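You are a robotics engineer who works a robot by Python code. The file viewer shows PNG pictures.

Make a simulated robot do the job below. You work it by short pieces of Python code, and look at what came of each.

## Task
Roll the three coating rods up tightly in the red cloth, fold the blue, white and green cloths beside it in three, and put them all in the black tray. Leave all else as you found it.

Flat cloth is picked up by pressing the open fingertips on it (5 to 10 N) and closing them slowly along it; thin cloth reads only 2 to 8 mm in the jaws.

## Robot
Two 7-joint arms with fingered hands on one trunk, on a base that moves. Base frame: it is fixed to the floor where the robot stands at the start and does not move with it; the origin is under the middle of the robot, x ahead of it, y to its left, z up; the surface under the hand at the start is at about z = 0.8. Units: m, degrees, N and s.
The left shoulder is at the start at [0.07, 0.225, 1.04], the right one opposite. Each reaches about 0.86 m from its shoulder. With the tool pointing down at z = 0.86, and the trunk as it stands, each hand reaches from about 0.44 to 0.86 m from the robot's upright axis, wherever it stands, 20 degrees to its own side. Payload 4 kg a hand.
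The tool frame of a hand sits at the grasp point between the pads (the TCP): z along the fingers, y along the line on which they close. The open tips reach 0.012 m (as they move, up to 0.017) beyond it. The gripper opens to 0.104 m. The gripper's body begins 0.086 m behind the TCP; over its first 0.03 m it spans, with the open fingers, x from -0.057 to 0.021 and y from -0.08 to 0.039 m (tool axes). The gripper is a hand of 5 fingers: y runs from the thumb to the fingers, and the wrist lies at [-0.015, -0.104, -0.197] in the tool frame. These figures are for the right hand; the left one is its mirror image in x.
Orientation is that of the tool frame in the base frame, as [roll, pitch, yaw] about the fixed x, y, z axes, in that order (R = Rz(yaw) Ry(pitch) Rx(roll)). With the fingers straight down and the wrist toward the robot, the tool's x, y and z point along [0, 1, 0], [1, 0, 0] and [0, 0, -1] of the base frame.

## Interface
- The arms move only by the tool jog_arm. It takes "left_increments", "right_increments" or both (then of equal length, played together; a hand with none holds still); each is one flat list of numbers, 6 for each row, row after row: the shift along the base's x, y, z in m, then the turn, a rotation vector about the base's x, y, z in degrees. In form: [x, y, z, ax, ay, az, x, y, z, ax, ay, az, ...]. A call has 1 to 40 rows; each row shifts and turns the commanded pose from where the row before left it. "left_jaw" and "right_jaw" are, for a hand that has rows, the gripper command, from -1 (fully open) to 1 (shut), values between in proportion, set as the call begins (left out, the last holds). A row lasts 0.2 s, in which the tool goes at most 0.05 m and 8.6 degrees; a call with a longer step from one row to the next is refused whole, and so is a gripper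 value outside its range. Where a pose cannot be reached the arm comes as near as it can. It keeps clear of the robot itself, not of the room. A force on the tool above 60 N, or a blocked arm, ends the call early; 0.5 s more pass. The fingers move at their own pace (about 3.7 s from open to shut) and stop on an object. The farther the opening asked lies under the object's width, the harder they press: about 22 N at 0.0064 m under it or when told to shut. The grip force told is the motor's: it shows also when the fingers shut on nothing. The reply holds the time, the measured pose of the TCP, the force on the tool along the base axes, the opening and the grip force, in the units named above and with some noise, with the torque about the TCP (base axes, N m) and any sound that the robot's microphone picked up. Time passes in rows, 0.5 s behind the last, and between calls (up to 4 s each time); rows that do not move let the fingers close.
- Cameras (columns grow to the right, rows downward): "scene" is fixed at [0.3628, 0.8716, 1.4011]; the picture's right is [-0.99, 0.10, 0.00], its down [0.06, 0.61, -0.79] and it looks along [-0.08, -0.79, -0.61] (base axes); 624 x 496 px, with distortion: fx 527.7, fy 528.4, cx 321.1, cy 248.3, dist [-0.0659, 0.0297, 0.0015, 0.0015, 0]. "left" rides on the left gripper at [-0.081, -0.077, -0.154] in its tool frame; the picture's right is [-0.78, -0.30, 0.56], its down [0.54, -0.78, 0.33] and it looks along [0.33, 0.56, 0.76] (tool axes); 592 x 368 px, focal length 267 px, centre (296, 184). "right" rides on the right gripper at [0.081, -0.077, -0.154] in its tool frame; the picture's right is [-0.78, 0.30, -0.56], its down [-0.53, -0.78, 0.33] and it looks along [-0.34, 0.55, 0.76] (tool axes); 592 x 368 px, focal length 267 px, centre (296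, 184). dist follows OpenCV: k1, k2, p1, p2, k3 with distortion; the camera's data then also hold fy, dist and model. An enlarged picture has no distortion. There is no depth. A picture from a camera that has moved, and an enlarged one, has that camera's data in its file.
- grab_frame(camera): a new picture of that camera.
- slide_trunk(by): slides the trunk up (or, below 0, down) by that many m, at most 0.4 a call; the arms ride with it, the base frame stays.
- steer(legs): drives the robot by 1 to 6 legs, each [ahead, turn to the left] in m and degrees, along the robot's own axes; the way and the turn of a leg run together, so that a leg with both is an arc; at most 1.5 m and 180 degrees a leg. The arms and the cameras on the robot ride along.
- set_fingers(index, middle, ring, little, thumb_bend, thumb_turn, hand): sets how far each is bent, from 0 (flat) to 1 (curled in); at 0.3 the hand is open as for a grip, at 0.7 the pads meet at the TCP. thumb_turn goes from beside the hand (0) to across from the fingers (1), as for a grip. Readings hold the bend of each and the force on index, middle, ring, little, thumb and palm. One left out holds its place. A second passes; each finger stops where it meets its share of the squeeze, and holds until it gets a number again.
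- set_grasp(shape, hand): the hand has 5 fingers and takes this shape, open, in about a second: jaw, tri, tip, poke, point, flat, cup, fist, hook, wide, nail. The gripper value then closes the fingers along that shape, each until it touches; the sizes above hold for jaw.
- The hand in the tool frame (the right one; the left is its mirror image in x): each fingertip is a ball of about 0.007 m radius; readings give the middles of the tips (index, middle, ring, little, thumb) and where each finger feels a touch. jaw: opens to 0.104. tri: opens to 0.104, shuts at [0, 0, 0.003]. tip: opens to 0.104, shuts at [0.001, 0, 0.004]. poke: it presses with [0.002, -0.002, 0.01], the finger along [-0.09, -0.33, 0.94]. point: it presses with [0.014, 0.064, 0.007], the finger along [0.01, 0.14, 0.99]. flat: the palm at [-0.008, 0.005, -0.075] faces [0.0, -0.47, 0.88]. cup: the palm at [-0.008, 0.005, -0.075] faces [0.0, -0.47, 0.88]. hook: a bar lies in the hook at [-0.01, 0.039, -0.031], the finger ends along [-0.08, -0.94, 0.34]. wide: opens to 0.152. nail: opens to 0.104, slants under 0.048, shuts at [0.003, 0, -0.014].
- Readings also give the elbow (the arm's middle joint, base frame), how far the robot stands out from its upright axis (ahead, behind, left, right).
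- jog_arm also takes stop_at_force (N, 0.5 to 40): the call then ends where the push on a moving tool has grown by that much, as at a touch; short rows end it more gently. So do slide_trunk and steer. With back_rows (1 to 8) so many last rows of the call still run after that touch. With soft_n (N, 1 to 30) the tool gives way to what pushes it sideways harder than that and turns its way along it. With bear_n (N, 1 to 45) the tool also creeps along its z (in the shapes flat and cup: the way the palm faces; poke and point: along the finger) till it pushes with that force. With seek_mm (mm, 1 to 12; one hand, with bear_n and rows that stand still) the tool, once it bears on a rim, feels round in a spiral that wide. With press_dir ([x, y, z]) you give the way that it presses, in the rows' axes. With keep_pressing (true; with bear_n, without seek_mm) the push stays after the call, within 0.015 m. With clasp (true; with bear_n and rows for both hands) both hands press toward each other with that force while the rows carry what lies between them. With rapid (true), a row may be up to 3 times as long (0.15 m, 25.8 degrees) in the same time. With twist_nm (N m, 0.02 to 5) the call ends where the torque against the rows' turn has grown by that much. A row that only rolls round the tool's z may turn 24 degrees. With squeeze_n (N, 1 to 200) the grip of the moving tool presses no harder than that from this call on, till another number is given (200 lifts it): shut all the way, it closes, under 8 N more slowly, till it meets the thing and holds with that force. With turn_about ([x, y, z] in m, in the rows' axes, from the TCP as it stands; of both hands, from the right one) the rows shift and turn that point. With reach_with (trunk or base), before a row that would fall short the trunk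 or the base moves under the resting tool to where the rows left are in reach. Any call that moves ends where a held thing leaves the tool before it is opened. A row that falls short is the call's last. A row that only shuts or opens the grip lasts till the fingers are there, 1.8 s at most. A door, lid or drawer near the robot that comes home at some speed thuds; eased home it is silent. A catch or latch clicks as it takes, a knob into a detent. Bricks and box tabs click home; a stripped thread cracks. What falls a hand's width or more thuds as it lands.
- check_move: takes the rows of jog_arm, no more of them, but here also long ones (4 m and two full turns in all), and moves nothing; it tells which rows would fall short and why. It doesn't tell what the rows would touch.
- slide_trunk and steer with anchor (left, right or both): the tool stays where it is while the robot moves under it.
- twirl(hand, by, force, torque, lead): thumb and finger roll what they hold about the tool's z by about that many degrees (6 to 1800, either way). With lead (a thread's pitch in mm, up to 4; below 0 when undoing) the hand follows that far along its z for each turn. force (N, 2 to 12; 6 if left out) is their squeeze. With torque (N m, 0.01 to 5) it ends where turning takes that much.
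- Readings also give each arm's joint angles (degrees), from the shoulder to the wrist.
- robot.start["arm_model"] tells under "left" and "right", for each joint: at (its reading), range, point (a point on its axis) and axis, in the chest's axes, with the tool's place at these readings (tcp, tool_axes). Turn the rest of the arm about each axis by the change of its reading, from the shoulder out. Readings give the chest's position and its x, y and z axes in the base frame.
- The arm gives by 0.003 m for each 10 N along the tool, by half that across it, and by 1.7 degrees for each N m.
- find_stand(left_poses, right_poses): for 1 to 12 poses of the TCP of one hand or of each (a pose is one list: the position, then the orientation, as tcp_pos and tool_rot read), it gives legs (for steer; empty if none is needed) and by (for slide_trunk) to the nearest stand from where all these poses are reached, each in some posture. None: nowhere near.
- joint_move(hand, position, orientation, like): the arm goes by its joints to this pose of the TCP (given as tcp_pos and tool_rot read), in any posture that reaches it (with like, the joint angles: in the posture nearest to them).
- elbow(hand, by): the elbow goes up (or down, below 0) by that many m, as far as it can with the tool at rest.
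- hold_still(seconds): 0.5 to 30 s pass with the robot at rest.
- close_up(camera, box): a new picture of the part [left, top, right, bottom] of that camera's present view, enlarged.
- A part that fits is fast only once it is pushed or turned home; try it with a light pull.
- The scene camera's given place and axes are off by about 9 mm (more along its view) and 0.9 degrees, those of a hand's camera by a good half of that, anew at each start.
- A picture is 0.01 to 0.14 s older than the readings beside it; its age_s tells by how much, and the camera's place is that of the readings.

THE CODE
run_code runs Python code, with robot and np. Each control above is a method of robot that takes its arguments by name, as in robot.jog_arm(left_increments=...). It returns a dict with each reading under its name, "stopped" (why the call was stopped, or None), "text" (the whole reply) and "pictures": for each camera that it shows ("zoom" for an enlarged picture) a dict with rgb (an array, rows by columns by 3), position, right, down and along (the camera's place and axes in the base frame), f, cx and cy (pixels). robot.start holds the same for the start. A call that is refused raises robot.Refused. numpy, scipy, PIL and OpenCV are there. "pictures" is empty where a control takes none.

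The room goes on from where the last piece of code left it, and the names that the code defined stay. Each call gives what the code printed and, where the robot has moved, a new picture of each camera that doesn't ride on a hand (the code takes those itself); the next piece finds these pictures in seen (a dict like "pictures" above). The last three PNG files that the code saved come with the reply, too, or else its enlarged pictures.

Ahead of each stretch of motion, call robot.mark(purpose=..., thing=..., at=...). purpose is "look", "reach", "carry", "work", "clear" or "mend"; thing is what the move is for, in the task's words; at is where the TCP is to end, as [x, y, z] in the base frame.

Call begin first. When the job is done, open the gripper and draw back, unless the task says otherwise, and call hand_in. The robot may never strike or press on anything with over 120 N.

Request:
begin()

```text
The code runs in /workdir/runs/start0.
t: 0.0
left_tcp_pos: [0.3847, 0.4631, 0.9788]
left_tool_rot: [179.8, -0.1, 89.8]
left_ft_force: [0.0, 0.0, 0.0]
left_wrist_torque: [0.0, 0.0, 0.0]
left_gripper_width: 0.1037
left_grasp_force: 0.1
left_shape: jaw
left_bend: [0.3, 0.3, 0.3, 0.3, 0.3, 0.97]
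left_finger forces: [0.1, 0.0, 0.1, 0.0, 0.0, 0.0]
left_fingertips: [[-0.0064, 0.0581, 0.0033], [0.0108, 0.0594, 0.0043], [0.0276, 0.0606, 0.0002], [0.0435, 0.0571, -0.0194], [0.0002, -0.059, 0.0021]]
left_joint angles: [-24.3, 75.6, 63.2, 119.9, 84.5, -94.1, 16.7]
left_elbow: [0.052, 0.549, 0.977]
right_tcp_pos: [0.5612, 0.0385, 0.9644]
right_tool_rot: [-179.9, 0.0, 90.1]
right_ft_force: [0.0, 0.0, 0.0]
right_wrist_torque: [0.0, 0.0, 0.0]
right_gripper_width: 0.1037
right_grasp_force: 0.2
right_shape: jaw
right_bend: [0.3, 0.3, 0.3, 0.3, 0.3, 0.97]
right_finger forces: [0.0, 0.0, 0.0, 0.1, 0.0, 0.0]
right_fingertips: [[0.0059, 0.0575, 0.0026], [-0.0115, 0.0587, 0.0032], [-0.0282, 0.0586, 0.0], [-0.043, 0.057, -0.0185], [-0.0007, -0.0589, 0.0026]]
right_joint angles: [84.5, 6.6, -61.3, 91.4, -134.0, 107.7, -113.6]
right_elbow: [0.399, -0.246, 1.018]
trunk travel left (down, up): [-0.535, 0.405]
robot x, y, heading: [0.0034, 0.0004, 0.1]
stands out: [0.64, 0.27, 0.61, 0.31]
chest position: [0.0002, 0.0002, 1.0398]
chest axes: [[1.0, 0.0, -0.0001], [0.0, 1.0, -0.0002], [0.0001, 0.0002, 1.0]]
at 0 s; pictures: scene
```

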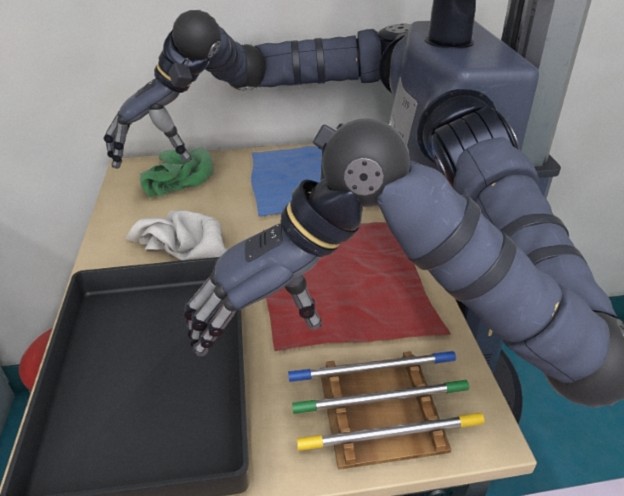

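```python
import numpy as np, cv2, json
from PIL import Image
print(robot.start.keys())
for k,v in robot.start.items():
    if k not in('pictures','text'): print(k, v if k!='arm_model' else json.dumps(v))
def save(p,name,scale=1):
    im=Image.fromarray(p['rgb'])
    if scale!=1: im=im.resize((int(im.width*scale),int(im.height*scale)),Image.LANCZOS)
    im.save(name)
def pic(cam):
    r=robot.grab_frame(camera=cam); return r['pictures'][cam]
S0=pic('scene');L0=pic('left');R0=pic('right')
for p in (S0,L0,R0): print({k:v for k,v in p.items() if k!='rgb'})
save(S0,'s.png',2);save(L0,'l.png',2);save(R0,'r.png',2)
```

```text
dict_keys(['stopped', 'text', 't', 'left_tcp_pos', 'left_tool_rot', 'left_ft_force', 'left_wrist_torque', 'left_gripper_width', 'left_grasp_force', 'left_shape', 'left_bend', 'left_finger forces', 'left_fingertips', 'left_joint angles', 'left_elbow', 'right_tcp_pos', 'right_tool_rot', 'right_ft_force', 'right_wrist_torque', 'right_gripper_width', 'right_grasp_force', 'right_shape', 'right_bend', 'right_finger forces', 'right_fingertips', 'right_joint angles', 'right_elbow', 'trunk travel left (down, up)', 'robot x, y, heading', 'stands out', 'chest position', 'chest axes', 'pictures', 'arm_model'])
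stopped None
t 0.0
left_tcp_pos [0.3847, 0.4631, 0.9788]
left_tool_rot [179.8, -0.1, 89.8]
left_ft_force [0.0, 0.0, 0.0]
left_wrist_torque [0.0, 0.0, 0.0]
left_gripper_width 0.1037
left_grasp_force 0.1
left_shape jaw
left_bend [0.3, 0.3, 0.3, 0.3, 0.3, 0.97]
left_finger forces [0.1, 0.0, 0.1, 0.0, 0.0, 0.0]
left_fingertips [[-0.0064, 0.0581, 0.0033], [0.0108, 0.0594, 0.0043], [0.0276, 0.0606, 0.0002], [0.0435, 0.0571, -0.0194], [0.0002, -0.059, 0.0021]]
left_joint angles [-24.3, 75.6, 63.2, 119.9, 84.5, -94.1, 16.7]
left_elbow [0.052, 0.549, 0.977]
right_tcp_pos [0.5612, 0.0385, 0.9644]
right_tool_rot [-179.9, 0.0, 90.1]
right_ft_force [0.0, 0.0, 0.0]
right_wrist_torque [0.0, 0.0, 0.0]
right_gripper_width 0.1037
right_grasp_force 0.2
right_shape jaw
right_bend [0.3, 0.3, 0.3, 0.3, 0.3, 0.97]
right_finger forces [0.0, 0.0, 0.0, 0.1, 0.0, 0.0]
right_fingertips [[0.0059, 0.0575, 0.0026], [-0.0115, 0.0587, 0.0032], [-0.0282, 0.0586, 0.0], [-0.043, 0.057, -0.0185], [-0.0007, -0.0589, 0.0026]]
right_joint angles [84.5, 6.6, -61.3, 91.4, -134.0, 107.7, -113.6]
right_elbow [0.399, -0.246, 1.018]
trunk travel left (down, up) [-0.535, 0.405]
robot x, y, heading [0.0034, 0.0004, 0.1]
stands out [0.64, 0.27, 0.61, 0.31]
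chest position [0.0002, 0.0002, 1.0398]
chest axes [[1.0, 0.0, -0.0001], [0.0, 1.0, -0.0002], [0.0001, 0.0002, 1.0]]
arm_model {"left": {"at": [-24.31, 75.62, 63.16, 119.94, 84.53, -94.14, 16.72], "range": [[-66.0, 170.0], [-23.0, 147.0], [-147.0, 147.0], [2.0, 144.0], [-164.0, 164.0], [-115.0, 115.0], [-172.0, 172.0]], "point": [[0.0698, 0.1548, 0.0001], [0.0698, 0.2248, 0.0001], [0.0597, 0.3207, -0.0223], [0.0515, 0.5489, -0.0625], [0.1284, 0.539, 0.0026], [0.2793, 0.4775, 0.1363], [0.3125, 0.4775, 0.0925]], "axis": [[0.0, -1.0, -0.0002], [0.9114, 0.0001, -0.4115], [0.1022, -0.9687, 0.2262], [0.6332, -0.112, -0.7658], [-0.7159, 0.2915, -0.6345], [-0.2326, -0.9563, -0.1769], [-0.605, -0.0001, 0.7962]], "slides": [false, false, false, false, false, false, false], "tcp": [0.3844, 0.4627, -0.0606], "tool_axes": [[0.0037, 1.0, 0.003], [1.0, -0.0037, 0.004], [0.004, 0.003, -1.0]]}, "right": {"at": [84.48, 6.61, -61.26, 91.39, -134.04, 107.65, -113.62], "range": [[-66.0, 170.0], [-23.0, 147.0], [-147.0, 147.0], [2.0, 144.0], [-164.0, 164.0], [-115.0, 115.0], [-172.0, 172.0]], "point": [[0.0698, -0.1552, 0.0], [0.0698, -0.2252, 0.0], [0.1677, -0.2366, -0.0094], [0.3991, -0.2458, -0.0221], [0.4311, -0.161, 0.023], [0.4569, 0.0231, 0.1224], [0.4899, 0.0231, 0.0784]], "axis": [[0.0, -1.0, -0.0002], [-0.096, 0.0002, -0.9954], [0.9888, -0.1151, -0.0954], [0.029, -0.4779, 0.8779], [0.1226, 0.8734, 0.4714], [-0.7333, 0.3998, -0.5499], [0.6001, 0.0003, -0.7999]], "slides": [false, false, false, false, false, false, false], "tcp": [0.5609, 0.0381, -0.0751], "tool_axes": [[-0.001, 1.0, -0.0004], [1.0, 0.001, -0.0022], [-0.0022, -0.0004, -1.0]]}}
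{'position': array([0.3628, 0.8716, 1.4011]), 'right': array([-0.995 ,  0.1001,  0.    ]), 'down': array([ 0.0612,  0.608 , -0.7916]), 'along': array([-0.0792, -0.7876, -0.6111]), 'f': 527.7, 'cx': 321.1, 'cy': 248.3, 'fy': 528.4, 'dist': array([-0.0659,  0.0297,  0.0015,  0.0015,  0.    ]), 'model': 'radial', 'age_s': 0.048}
{'position': array([0.3069, 0.3814, 1.1323]), 'right': array([-0.2973, -0.7733, -0.56  ]), 'down': array([-0.7744,  0.5384, -0.3323]), 'along': array([ 0.5585,  0.3349, -0.7589]), 'f': 267.1, 'cx': 296.0, 'cy': 184.0, 'age_s': 0.023}
{'position': array([0.4841, 0.1193, 1.1187]), 'right': array([ 0.2993, -0.7758,  0.5555]), 'down': array([-0.7774, -0.5358, -0.3295]), 'along': array([ 0.5532, -0.3332, -0.7634]), 'f': 267.1, 'cx': 296.0, 'cy': 184.0, 'age_s': 0.051}
at 0 s; pictures: s.png, l.png, r.png
```

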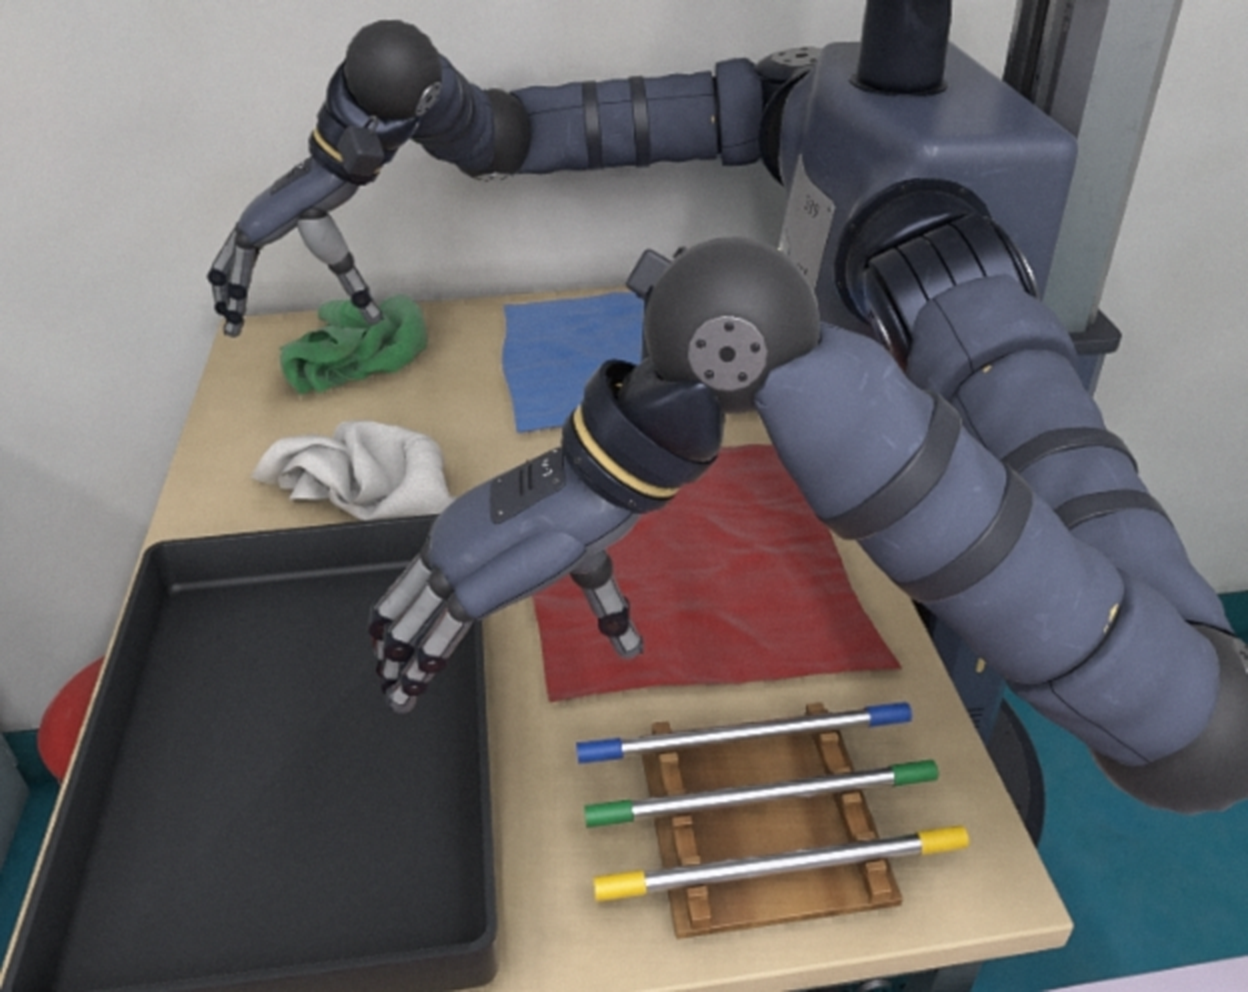

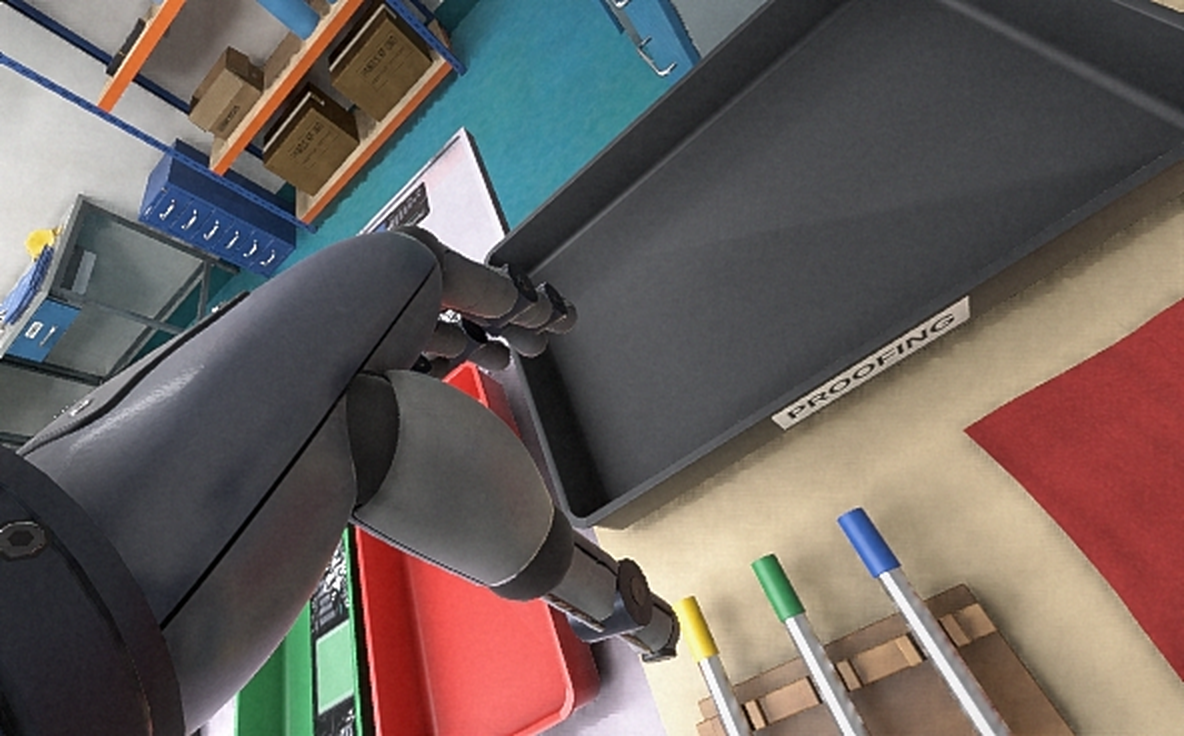

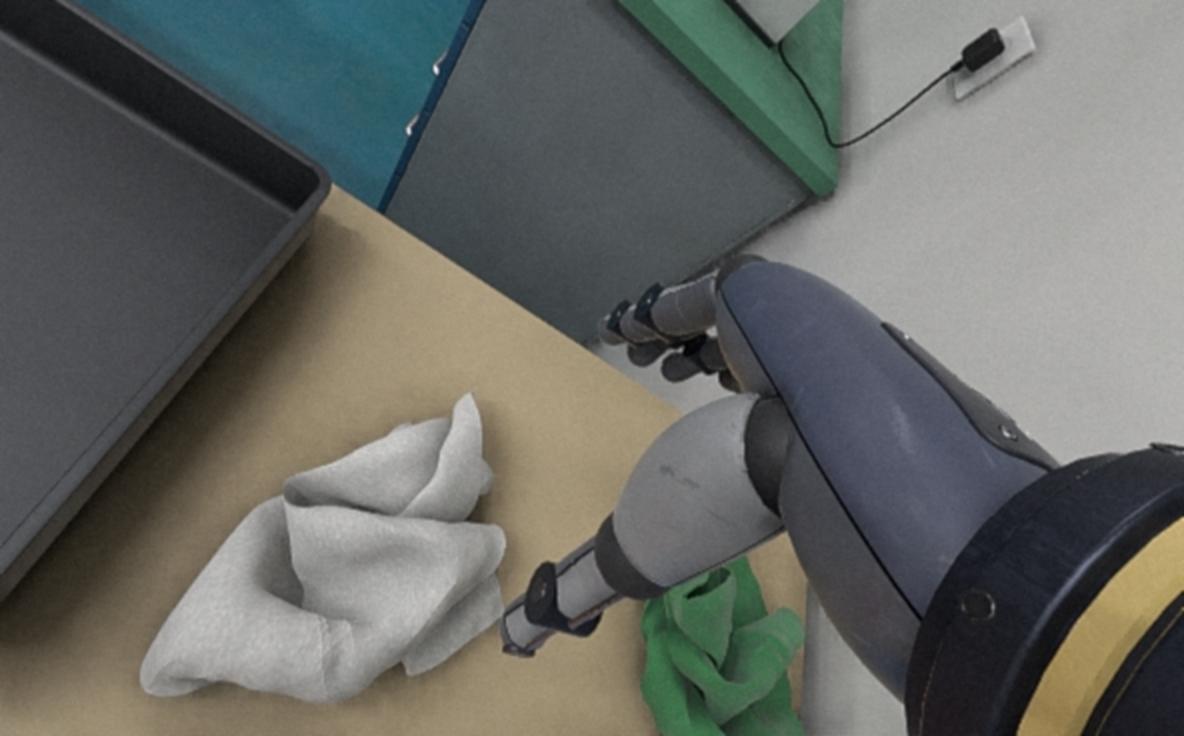

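```python
def proj(p,P):
    P=np.asarray(P,float); d=P-p['position']
    z=d@p['along']; x=d@p['right']/z; y=d@p['down']/z
    if 'dist' in p and p.get('dist') is not None:
        k1,k2,p1,p2,k3=p['dist']; r2=x*x+y*y; rad=1+k1*r2+k2*r2**2+k3*r2**3
        x,y=x*rad+2*p1*x*y+p2*(r2+2*x*x), y*rad+p1*(r2+2*y*y)+2*p2*x*y
    u=p['f']*x+p['cx']; v=p.get('fy',p['f'])*y+p['cy']
    return np.stack([np.where(z>0,u,-1e4),np.where(z>0,v,-1e4)],-1)
def ray(p,u,v):
    x=(u-p['cx'])/p['f']; y=(v-p['cy'])/p.get('fy',p['f'])
    if p.get('dist') is not None:
        K=np.array([[p['f'],0,p['cx']],[0,p.get('fy',p['f']),p['cy']],[0,0,1.]])
        x,y=cv2.undistortPoints(np.array([[[u,v]]],float),K,np.array(p['dist']))[0,0]
    d=p['along']+x*p['right']+y*p['down']; return d/np.linalg.norm(d)
def bp(p,u,v,z=0.8):
    d=ray(p,u,v); t=(z-p['position'][2])/d[2]; return p['position']+t*d
def tri(obs):
    A=np.zeros((3,3));b=np.zeros(3)
    for p,u,v in obs:
        d=ray(p,u,v);M=np.eye(3)-np.outer(d,d);A+=M;b+=M@p['position']
    X=np.linalg.solve(A,b)
    return X,[float(np.linalg.norm(np.cross(X-p['position'],ray(p,u,v)))) for p,u,v in obs]
def ortho(p,z=0.8,xr=(0.1,0.9),yr=(-0.6,0.7),res=0.001,grid=0.05,name=None):
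    # image up = +x, image left = +y
    xs=np.arange(xr[1],xr[0],-res); ys=np.arange(yr[1],yr[0],-res)
    X,Y=np.meshgrid(xs,ys,indexing='ij')
    uv=proj(p,np.stack([X,Y,np.full_like(X,z)],-1)).astype(np.float32)
    im=cv2.remap(p['rgb'],uv[...,0],uv[...,1],cv2.INTER_CUBIC)
    im=np.ascontiguousarray(im)
    if grid:
        ov=im.copy()
        for x in np.arange(np.ceil(xr[0]/grid)*grid,xr[1],grid):
            r=int(round((xr[1]-x)/res)); cv2.line(ov,(0,r),(im.shape[1],r),(255,255,0),1)
        for y in np.arange(np.ceil(yr[0]/grid)*grid,yr[1],grid):
            c=int(round((yr[1]-y)/res)); cv2.line(ov,(c,0),(c,im.shape[0]),(255,255,0),1)
        im=cv2.addWeighted(ov,0.3,im,0.7,0)
        for x in np.arange(np.ceil(xr[0]/grid)*grid,xr[1],grid):
            r=int(round((xr[1]-x)/res)); cv2.putText(im,'%.2f'%x,(0,r-2),0,0.4,(255,255,255),1)
        for y in np.arange(np.ceil(yr[0]/grid)*grid,yr[1],grid):
            c=int(round((yr[1]-y)/res)); cv2.putText(im,'%.2f'%y,(c+2,12),0,0.4,(255,255,255),1)
    if name: Image.fromarray(im).save(name)
    return im
ortho(S0,name='os.png');ortho(L0,name='ol.png');ortho(R0,name='or.png')
```

```text
at 0 s; pictures: os.png, ol.png, or.png
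```

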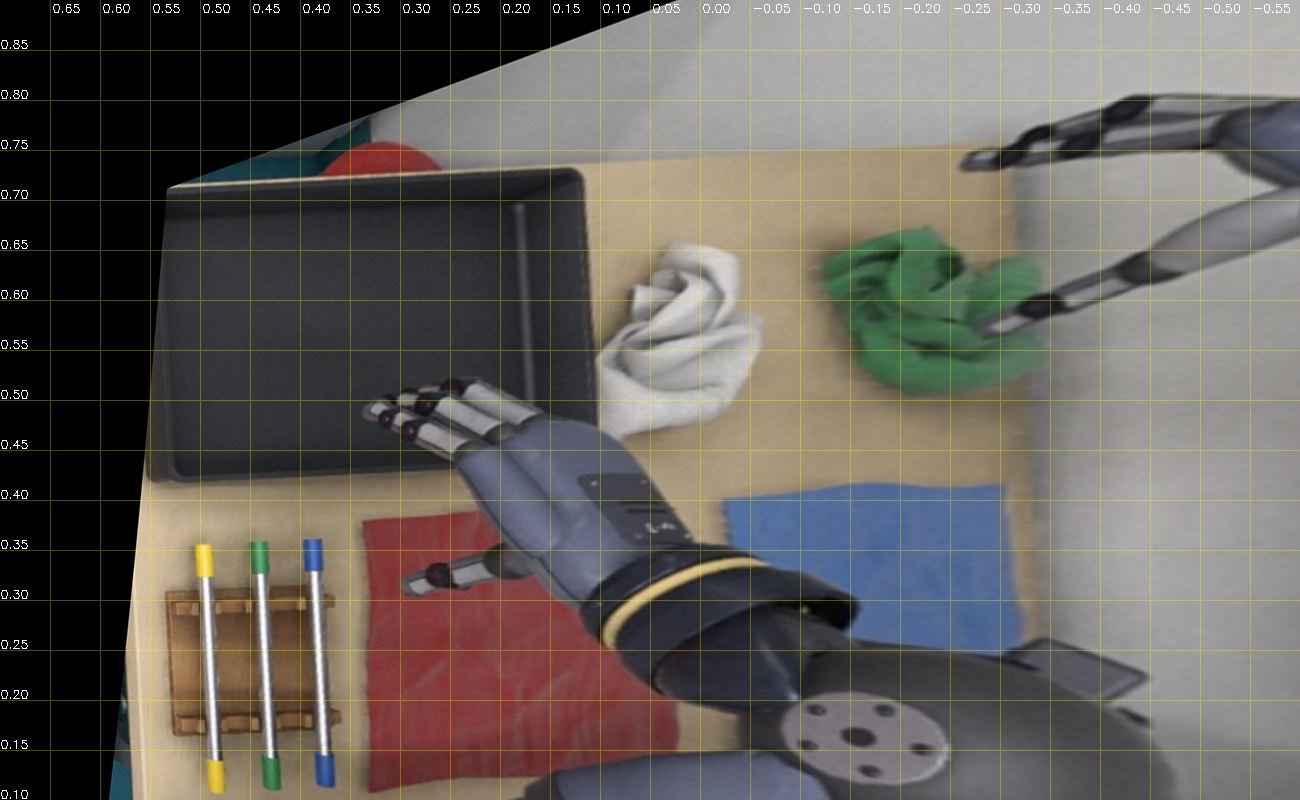

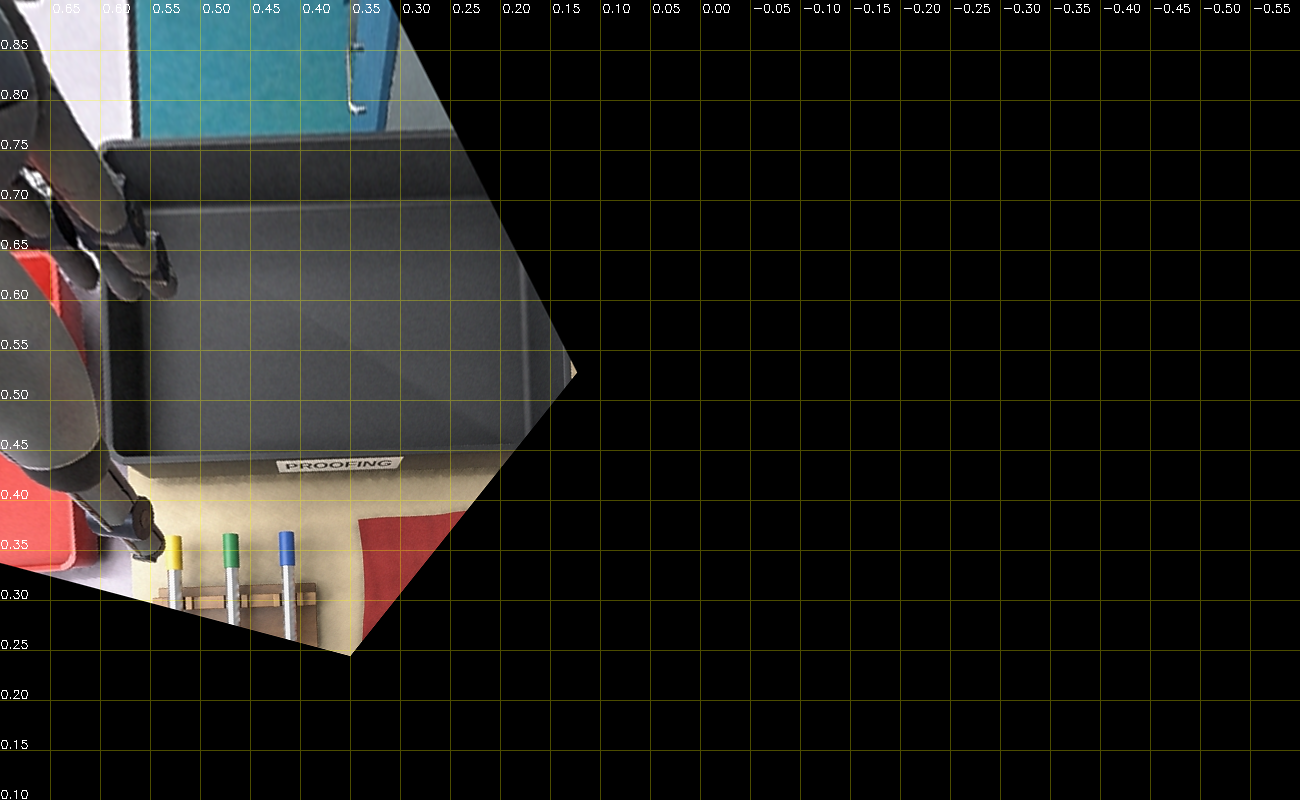

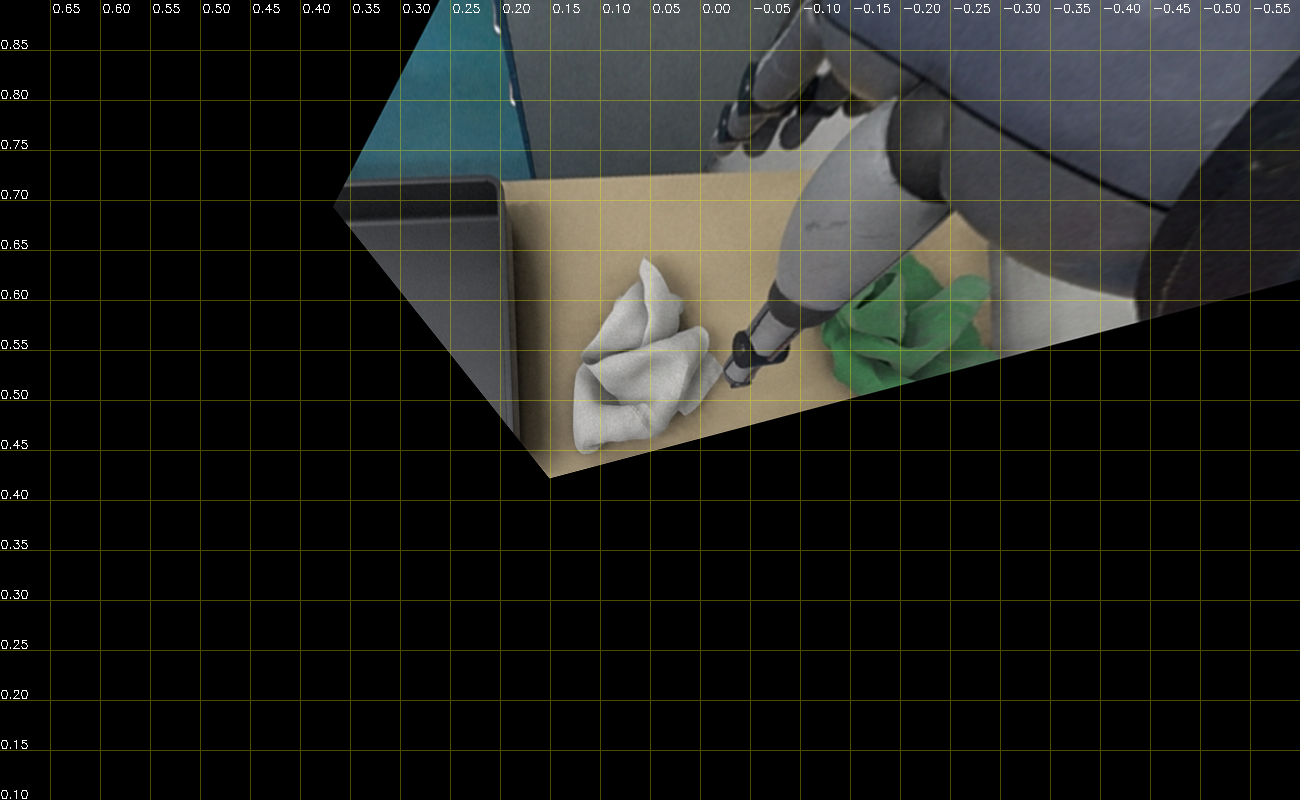

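```python
import time
def zoom(cam,box,name=None):
    r=robot.close_up(camera=cam,box=[int(b) for b in box]); p=r['pictures']['zoom']
    if name: save(p,name)
    return p
Z1=zoom('scene',[270,330,510,490],'z1.png')
Z2=zoom('left',[320,230,540,368],'z2.png')
Z3=zoom('scene',[110,130,330,280],'z3.png')
print(Z1['rgb'].shape,{k:v for k,v in Z1.items() if k!='rgb'})
for uv in [(535,463),(433,300),(110,158),(450,333),(274,349),(252,152),(258,215)]:
    print(uv,bp(S0,*uv).round(3))
```

```text
(497, 624, 3) {'position': array([0.3628, 0.8716, 1.4011]), 'right': array([-0.995 ,  0.1001,  0.    ]), 'down': array([ 0.0612,  0.608 , -0.7916]), 'along': array([-0.0792, -0.7876, -0.6111]), 'f': 1351.0, 'cx': 132.7, 'cy': -170.3, 'age_s': 0.048}
(535, 463) [0.066 0.554 0.8  ]
(433, 300) [0.114 0.255 0.8  ]
(110, 158) [ 0.761 -0.313  0.8  ]
(450, 333) [0.108 0.33  0.8  ]
(274, 349) [0.38  0.335 0.8  ]
(252, 152) [ 0.415 -0.305  0.8  ]
(258, 215) [ 0.402 -0.026  0.8  ]
at 0 s; pictures: z1.png, z2.png, z3.png
```

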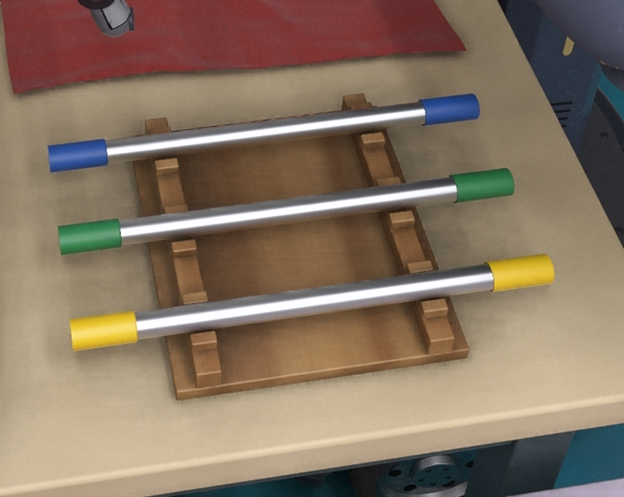

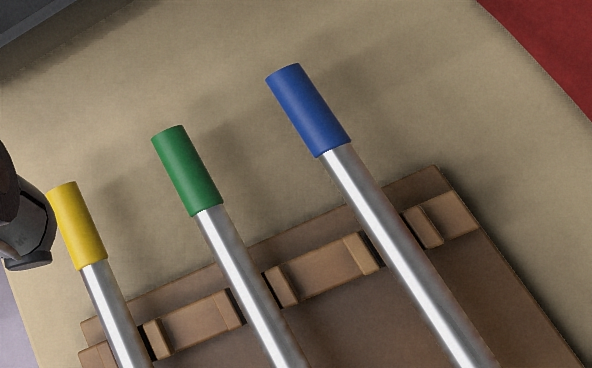

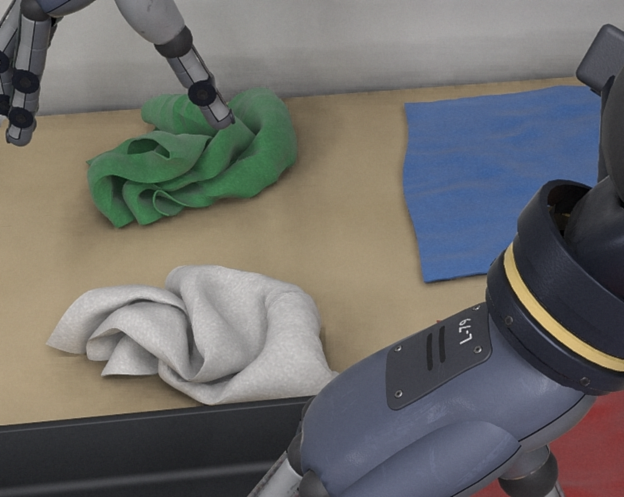

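```python
D={'blue':((107,152),(333,149),(50,159),(478,106)),'green':((120,233),(207,209),(59,240),(513,182)),'yellow':((136,327),(93,263),(71,334),(552,269))}
for k,(a,b,e1,e2) in D.items():
    X,e=tri([(Z1,*a),(Z2,*b)]); print(k,X.round(4),np.round(e,4))
    A=bp(Z1,*e1,X[2]);B=bp(Z1,*e2,X[2]);print('  ',A.round(4),B.round(4),np.linalg.norm(A-B))
    d=np.linalg.norm(X-Z1['position']); print('  mm/px',1000*((X-Z1['position'])@Z1['along'])/Z1['f'],1000*((X-Z2['position'])@Z2['along'])/Z2['f'])
# red corner
print(tri([(Z1,14,94),(L0,482,215)]))
# tray rim corner (near robot, +y)
print(tri([(S0,246,470),(L0,289,262)]))
print(tri([(S0,73,274),(R0,164,87)]))
# white tip
print(tri([(Z3,47,345),(R0,235,197)]))
```

```text
blue [0.331  0.4101 0.8284] [0.0009 0.0009]
   [0.3604 0.4118 0.8284] [0.125  0.3992 0.8284] 0.23574231537588117
  mm/px 0.5299701451962004 0.35613022508656933
green [0.329  0.4611 0.8283] [0.0011 0.0011]
   [0.3585 0.4623 0.8283] [0.1223 0.4506 0.8283] 0.2365758507093555
  mm/px 0.5003757139179161 0.37869024772604254
yellow [0.3268 0.5134 0.8278] [0.0016 0.0016]
   [0.3559 0.5142 0.8278] [0.1198 0.5027 0.8278] 0.23636180827061373
  mm/px 0.47024803037196056 0.40208342049497525
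(array([0.3790003 , 0.34238342, 0.80296788]), [0.00045432883103309725, 0.0004543288310331919])
(array([0.41810362, 0.55367984, 0.84993872]), [0.002863389126750255, 0.0028633891267501265])
(array([0.69447757, 0.1918564 , 0.84855116]), [0.006491110618747172, 0.006491110618747075])
(array([0.64083985, 0.05802683, 0.81699611]), [0.0071140899579827865, 0.007114089957982828])
at 0 s; pictures: none, as the robot has not moved
```

```python
from scipy.spatial.transform import Rotation as Rot
from scipy.optimize import least_squares
AM=robot.start['arm_model']
def fk(h,q,full=False):
    m=AM[h];R=np.eye(3);t=np.zeros(3);pts=[]
    for i in range(7):
        a=np.array(m['axis'][i]);p=np.array(m['point'][i]);a=a/np.linalg.norm(a)
        pts.append(R@p+t)
        Ri=Rot.from_rotvec(a*np.radians(q[i]-m['at'][i])).as_matrix()
        t=R@(p-Ri@p)+t;R=R@Ri
    P=R@np.array(m['tcp'])+t;Rt=R@np.array(m['tool_axes']).T
    return (P,Rt,pts) if full else (P,Rt)
R_DOWN=np.array([[0,1,0],[1,0,0],[0,0,-1.]]).T
def ori(yaw=0,pitch=0,roll=0):
    # yaw about base z (0: tool y along +x); pitch>0: top of hand leans forward (toward the fingers); roll about heading
    return Rot.from_euler('z',yaw,degrees=True).as_matrix()@Rot.from_euler('x',roll,degrees=True).as_matrix()@Rot.from_euler('y',pitch,degrees=True).as_matrix()@R_DOWN
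def ik(h,P,R,q0=None,margin=3):
    rg=np.array(AM[h]['range']);lo=rg[:,0]+margin;hi=rg[:,1]-margin
    q0=np.clip(np.array(AM[h]['at'] if q0 is None else q0,float),lo+.1,hi-.1)
    def f(q):
        p,r=fk(h,q);return np.r_[(p-P)*1000,Rot.from_matrix(r@R.T).as_rotvec()*200,(q-q0)*0.003]
    s=least_squares(f,q0,bounds=(lo,hi),max_nfev=60)
    return s.x,np.linalg.norm(s.fun[:6])
for h in('left','right'):
    P,R,pts=fk(h,AM[h]['at'],True);print(h,P,[np.round(np.linalg.norm(pts[i+1]-pts[i]),3) for i in range(6)])
t0=time.time()
qL=[40,60,60,90,100,-90,60]
for dz in (0,0.15,0.3):
    print('trunk',dz)
    for x in (0.3,0.4,0.5,0.6,0.7,0.8):
        row=''
        for pit in (-40,-20,0,20,40,60):
            q,e=ik('left',np.array([x,0.12,0.81-1.04-dz]),ori(0,pit),qL)
            row+=' %5.0f(%4.0f)'%(e,q[5])
        print(x,row)
print(time.time()-t0)
```

```text
left [ 0.3844  0.4627 -0.0606] [np.float64(0.07), np.float64(0.099), np.float64(0.232), np.float64(0.101), np.float64(0.211), np.float64(0.055)]
right [ 0.5609  0.0381 -0.0751] [np.float64(0.07), np.float64(0.099), np.float64(0.232), np.float64(0.101), np.float64(0.211), np.float64(0.055)]
trunk 0
0.3     61(  -7)    86(-112)    66( -81)    22( -95)     0(-103)     0(-108)
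0.4     33( -61)    41(-112)     5(-105)     0(-112)     0(-112)     0(-112)
0.5      0( -63)     0( -94)     0( -97)     0(-106)     0(-112)     0(-112)
0.6      0( -56)     0( -84)     0( -86)     0( -94)     0(-109)    11(-107)
0.7      0( -50)     0( -72)     0( -81)     0( -85)    28( -86)    79( -95)
0.8      0( -37)     0( -56)     0( -60)    43( -64)    94( -73)   146( -82)
trunk 0.15
0.3      0(   5)     0( -42)    12( -94)     0(-108)     0(-107)     0(-109)
0.4      0( -10)     0( -57)     0( -90)     0(-103)     0(-106)     0(-100)
0.5      0( -18)     0( -59)     0( -86)     0( -96)     0( -98)     0(-106)
0.6      0( -21)     0( -60)     0( -78)     0( -86)     0( -95)    28( -91)
0.7      0( -20)     0( -51)     0( -66)     0( -72)    41( -73)    92( -80)
0.8      0(  -4)     0( -34)    13( -36)    58( -49)   107( -59)   157( -68)
trunk 0.3
0.3      0(  26)     0(  -9)     0( -52)     0( -80)     0( -93)     0( -99)
0.4      0(  15)     0( -19)     0( -56)     0( -82)     0( -92)     0( -99)
0.5      0(   9)     0( -28)     0( -59)     0( -76)     0( -86)     7( -82)
0.6      0(   8)     0( -28)     0( -54)     0( -67)    14( -65)    65( -74)
0.7      0(  17)     0( -19)     0( -38)    30( -43)    76( -55)   125( -64)
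0.8     50(  20)    45(  -6)    64( -20)    99( -34)   142( -44)   189( -52)
8.270113706588745
at 0 s; pictures: none, as the robot has not moved
```

```python
qR=[40,60,-60,90,-100,90,-60]
def test(h,P,R,bx,dz,q0=None,by=0):
    q,e=ik(h,np.array(P)-[bx,by,1.04+dz],R,q0 if q0 is not None else (qL if h=='left' else qR))
    _,_,pts=fk(h,q,True)
    return q.round(0),round(e,1),(pts[3]+[bx,by,1.04+dz]).round(2)
for bx,dz in((-0.25,0.15),(-0.25,0.22),(-0.2,0.22)):
    print(bx,dz)
    for y in (0.405,0.51):
        for yaw in(-87,93):
            print(' L',y,yaw,test('left',[0.24,y,0.83],ori(yaw,0),bx,dz))
    for x in (0.12,0.25,0.38):
        for pit in(-35,0,50):
            print(' ',x,pit,test('left',[x,0.26,0.81],ori(0,pit),bx,dz),test('right',[x,0.11,0.81],ori(0,pit),bx,dz))
```

```text
-0.25 0.15
 L 0.405 -87 (array([  27.,   44.,   -7.,   72.,   81., -101.,  -88.]), np.float64(0.0), array([-0.05,  0.45,  0.99]))
 L 0.405 93 (array([  20.,    8.,    6.,   99.,  -34., -112.,   69.]), np.float64(0.0), array([-0.05,  0.27,  0.89]))
 L 0.51 -87 (array([  39.,   48.,   -8.,   47.,   76., -106., -107.]), np.float64(0.0), array([-0.02,  0.47,  1.03]))
 L 0.51 93 (array([  20.,   34.,   -2.,   91.,   -5., -109.,   82.]), np.float64(0.0), array([-0.07,  0.41,  0.94]))
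  0.12 -35 (array([-42.,   4.,   9., 131.,  22., -18., -14.]), np.float64(0.0), array([-0.39,  0.25,  0.93])) (array([  75.,  -20., -134.,  104., -161.,  112.,  -39.]), np.float64(13.7), array([ 0.11, -0.1 ,  1.1 ]))
  0.12 0 (array([-19.,  38.,  -6., 137.,  15., -75.,  32.]), np.float64(0.0), array([-0.25,  0.43,  0.94])) (array([  65.,   -2., -105.,  106., -152.,   99.,  -69.]), np.float64(0.0), array([ 0.12, -0.2 ,  1.04]))
  0.12 50 (array([  28.,   45.,  -38.,  104.,   61., -108.,   39.]), np.float64(0.0), array([-0.05,  0.45,  0.98])) (array([  67.,   -1.,  -92.,   76.,  -99.,   86., -103.]), np.float64(0.0), array([ 0.12, -0.2 ,  1.06]))
  0.25 -35 (array([-17.,  10.,   3., 118.,   7., -29.,   4.]), np.float64(0.0), array([-0.26,  0.28,  0.87])) (array([  81.,  -17., -137.,   89., -161.,   94.,  -41.]), np.float64(0.0), array([ 0.13, -0.11,  1.13]))
  0.25 0 (array([  9.,  36., -17., 115.,  21., -76.,  29.]), np.float64(0.0), array([-0.12,  0.41,  0.92])) (array([  70.,    0., -101.,   87., -147.,   81.,  -83.]), np.float64(0.0), array([ 0.13, -0.21,  1.07]))
  0.25 50 (array([  52.,   35.,  -55.,   71.,   64., -102.,   27.]), np.float64(0.0), array([0.05, 0.4 , 1.03])) (array([  67.,  -17.,  -75.,   29., -110.,   90., -135.]), np.float64(0.0), array([ 0.11, -0.11,  1.08]))
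  0.38 -35 (array([  6.,  12.,  -3.,  96.,   4., -29.,   9.]), np.float64(0.0), array([-0.13,  0.29,  0.87])) (array([  81.,  -16., -138.,   66., -161.,   71.,  -48.]), np.float64(0.0), array([ 0.13, -0.12,  1.13]))
  0.38 0 (array([ 31.,  28., -26.,  87.,  24., -69.,  22.]), np.float64(0.0), array([-0.01,  0.37,  0.95])) (array([  69.,   -7.,  -93.,   55., -143.,   65., -104.]), np.float64(0.0), array([ 0.12, -0.17,  1.08]))
  0.38 50 (array([ 74.,   8., -71.,   7.,  71., -85.,  -1.]), np.float64(18.6), array([0.14, 0.25, 1.11])) (array([  75.,  -20.,  -90.,   11.,  -92.,   74., -147.]), np.float64(66.1), array([ 0.11, -0.09,  1.11]))
-0.25 0.22
 L 0.405 -87 (array([ 26.,  40.,  -8.,  63.,  76., -95., -97.]), np.float64(0.0), array([-0.05,  0.44,  1.04]))
 L 0.405 93 (array([  17.,   24.,  -12.,   91.,  -11., -109.,   94.]), np.float64(0.0), array([-0.07,  0.35,  0.98]))
 L 0.51 -87 (array([  41.,   43.,   -9.,   33.,   70.,  -99., -118.]), np.float64(0.0), array([-0.  ,  0.45,  1.09]))
 L 0.51 93 (array([ 18.,  37., -12.,  83.,   2., -99.,  94.]), np.float64(0.0), array([-0.08,  0.42,  1.01]))
  0.12 -35 (array([-40.,   7.,   5., 118.,  23.,  -6., -15.]), np.float64(0.0), array([-0.38,  0.26,  1.  ])) (array([  68.,  -20., -139.,   95., -161.,  106.,  -37.]), np.float64(29.1), array([ 0.1 , -0.1 ,  1.13]))
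  0.12 0 (array([-23.,  29.,  -7., 127.,   9., -63.,  25.]), np.float64(0.0), array([-0.27,  0.38,  0.99])) (array([  57.,   -1., -108.,   97., -161.,   92.,  -70.]), np.float64(0.0), array([ 0.09, -0.2 ,  1.07]))
  0.12 50 (array([  23.,   41.,  -39.,   96.,   53., -101.,   33.]), np.float64(0.0), array([-0.06,  0.43,  1.03])) (array([  54.,   -3.,  -84.,   67., -114.,   87., -111.]), np.float64(0.0), array([ 0.09, -0.19,  1.07]))
  0.25 -35 (array([-17.,   6.,   4., 105.,  15., -17.,  -8.]), np.float64(0.0), array([-0.26,  0.26,  0.94])) (array([  74.,  -20., -144.,   78., -161.,   88.,  -38.]), np.float64(9.8), array([ 0.11, -0.1 ,  1.16]))
  0.25 0 (array([  1.,  21.,  -8., 106.,  13., -68.,  14.]), np.float64(0.0), array([-0.15,  0.34,  0.95])) (array([  60.,   -1., -100.,   78., -157.,   76.,  -85.]), np.float64(0.0), array([ 0.1 , -0.2 ,  1.09]))
  0.25 50 (array([  42.,   25.,  -39.,   61.,   46., -100.,   18.]), np.float64(0.0), array([0.03, 0.35, 1.04])) (array([  65.,  -20.,  -90.,   19.,  -98.,   78., -140.]), np.float64(10.0), array([ 0.09, -0.09,  1.13]))
  0.38 -35 (array([  6.,   7.,   1.,  83.,  12., -17.,  -5.]), np.float64(0.0), array([-0.13,  0.26,  0.94])) (array([  71.,  -20., -144.,   52., -161.,   65.,  -46.]), np.float64(7.1), array([ 0.1 , -0.1 ,  1.14]))
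  0.38 0 (array([ 27.,  24., -25.,  78.,  20., -59.,  19.]), np.float64(0.0), array([-0.02,  0.35,  1.  ])) (array([  63.,  -11.,  -96.,   42., -146.,   56., -104.]), np.float64(0.0), array([ 0.11, -0.14,  1.12]))
  0.38 50 (array([ 67.,   7., -52.,   7.,  52., -78.,  -1.]), np.float64(32.8), array([0.13, 0.25, 1.14])) (array([  68.,  -20.,  -90.,   10.,  -96.,   66., -147.]), np.float64(79.5), array([ 0.1 , -0.09,  1.15]))
-0.2 0.22
 L 0.405 -87 (array([ 13.,  43.,  -1.,  76.,  79., -95., -93.]), np.float64(0.0), array([-0.06,  0.45,  1.03]))
 L 0.405 93 (array([   8.,   25.,   -9.,  102.,  -12., -111.,   94.]), np.float64(0.0), array([-0.07,  0.36,  0.96]))
 L 0.51 -87 (array([  24.,   47.,   -0.,   52.,   76., -101., -111.]), np.float64(0.0), array([-0.02,  0.47,  1.06]))
 L 0.51 93 (array([   8.,   42.,   -9.,   94.,    6., -101.,   97.]), np.float64(0.0), array([-0.08,  0.44,  1.02]))
  0.12 -35 (array([-45., -12.,  18., 120.,  88., -21., -89.]), np.float64(0.0), array([-0.35,  0.16,  1.02])) (array([  64.,  -20., -137.,   99., -161.,  112.,  -36.]), np.float64(40.5), array([ 0.14, -0.1 ,  1.11]))
  0.12 0 (array([-34.,  24.,  -1., 132.,   7., -60.,  20.]), np.float64(0.0), array([-0.28,  0.36,  1.  ])) (array([  56.,   -4., -113.,  102., -161.,   98.,  -63.]), np.float64(0.0), array([ 0.14, -0.18,  1.07]))
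  0.12 50 (array([  14.,   44.,  -35.,  106.,   52., -101.,   37.]), np.float64(0.0), array([-0.05,  0.45,  1.03])) (array([  51.,   -0.,  -87.,   78., -116.,   88., -102.]), np.float64(0.0), array([ 0.13, -0.2 ,  1.06]))
  0.25 -35 (array([-26.,   5.,   5., 111.,  19., -14., -13.]), np.float64(0.0), array([-0.26,  0.26,  0.96])) (array([  72.,  -20., -142.,   85., -161.,   95.,  -37.]), np.float64(15.5), array([ 0.16, -0.1 ,  1.15]))
  0.25 0 (array([ -8.,  23.,  -7., 115.,  12., -67.,  17.]), np.float64(0.0), array([-0.15,  0.35,  0.96])) (array([  63.,   -1., -107.,   87., -155.,   81.,  -75.]), np.float64(0.0), array([ 0.16, -0.2 ,  1.1 ]))
  0.25 50 (array([  33.,   30.,  -35.,   77.,   45., -104.,   22.]), np.float64(0.0), array([0.04, 0.38, 1.02])) (array([  65.,  -12.,  -97.,   41.,  -95.,   78., -126.]), np.float64(0.0), array([ 0.16, -0.14,  1.12]))
  0.38 -35 (array([ -3.,   7.,   2.,  93.,  12., -18.,  -5.]), np.float64(0.0), array([-0.13,  0.26,  0.93])) (array([  73.,  -20., -144.,   63., -161.,   75.,  -43.]), np.float64(7.0), array([ 0.16, -0.1 ,  1.15]))
  0.38 0 (array([ 17.,  23., -17.,  90.,  16., -64.,  17.]), np.float64(0.0), array([-0.02,  0.35,  0.97])) (array([  62.,   -5.,  -97.,   60., -152.,   65.,  -96.]), np.float64(0.0), array([ 0.16, -0.18,  1.1 ]))
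  0.38 50 (array([ 66.,   7., -56.,   7.,  56., -82.,  -1.]), np.float64(1.9), array([0.17, 0.25, 1.14])) (array([  67.,  -20.,  -90.,   13.,  -96.,   71., -145.]), np.float64(51.6), array([ 0.15, -0.09,  1.14]))
at 0 s; pictures: none, as the robot has not moved
```

```python
print('wall',bp(S0,10,366,0).round(2),bp(S0,615,297,0).round(2))
ST={}
def upd(r):
    for k,v in r.items():
        if k not in('pictures','text'): ST[k]=v
    return r
def show(r=None,hands=('left','right')):
    if r is not None: upd(r)
    print('t',ST['t'],'stopped',ST['stopped'],'base',ST['robot x, y, heading'],'chest z',ST['chest position'][2])
    for h in hands:
        print(' ',h,ST[h+'_tcp_pos'],ST[h+'_tool_rot'],'F',ST[h+'_ft_force'],'w',ST[h+'_gripper_width'],'g',ST[h+'_grasp_force'],'ff',ST[h+'_finger forces'],'q',ST[h+'_joint angles'])
upd(robot.start)
robot.mark(purpose='reach',thing='coating rods',at=[0.24,0.405,0.83])
r=robot.steer(legs=[[-0.2,0],[-0.05,16]]);show(r)
print(r['text'][:300])
if not r['stopped']:
    r=robot.slide_trunk(by=0.17);show(r)
S1=pic('scene');L1=pic('left');R1=pic('right')
save(L1,'l.png',2);save(R1,'r.png',2);ortho(S1,xr=(0.0,0.8),yr=(-0.4,0.65),name='os.png');
```

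```text
wall [ 1.31 -0.39 -0.  ] [-0.94 -0.51  0.  ]
t 3.1 stopped None base [-0.2505, -0.008, 16.0] chest z 1.0398
  left [-0.0054, 0.5445, 0.9787] [179.8, -0.1, 105.8] F [-1.5, 0.4, 0.2] w 0.1037 g 0.0 ff [0.0, 0.1, 0.0, 0.1, 0.1, 0.0] q [-24.2, 75.6, 63.1, 119.9, 84.5, -94.1, 16.7]
  right [0.2813, 0.1844, 0.9646] [-179.8, 0.0, 106.1] F [1.6, 0.0, 0.2] w 0.1037 g 0.1 ff [0.0, 0.0, 0.0, 0.1, 0.1, 0.0] q [84.6, 6.7, -61.3, 91.4, -133.9, 107.7, -113.6]
t: 3.1
left_tcp_pos: [-0.0054, 0.5445, 0.9787]
left_tool_rot: [179.8, -0.1, 105.8]
left_ft_force: [-1.5, 0.4, 0.2]
left_wrist_torque: [0.0, -0.15, -0.1]
left_gripper_width: 0.1037
left_grasp_force: 0.0
left_shape: jaw
left_bend: [0.3, 0.3, 0.3, 0.3, 0.3, 0.97]
left_finger forces: [0.0, 0.1, 0.0, 0.1
t 5.8 stopped None base [-0.2505, -0.008, 16.0] chest z 1.2112
  left [-0.0054, 0.5446, 1.148] [179.7, -0.1, 105.8] F [-0.5, -2.0, -1.2] w 0.1037 g 0.1 ff [0.0, 0.1, 0.0, 0.0, 0.0, 0.0] q [-24.2, 75.3, 62.8, 120.1, 84.3, -93.9, 16.7]
  right [0.2814, 0.1848, 1.1339] [-179.8, 0.1, 106.1] F [-0.4, -1.3, 0.9] w 0.1037 g 0.0 ff [0.0, 0.1, 0.0, 0.0, 0.0, 0.0] q [84.3, 6.7, -61.3, 91.5, -134.1, 107.5, -113.6]
at 6 s; pictures: scene, l.png, r.png, os.png
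```

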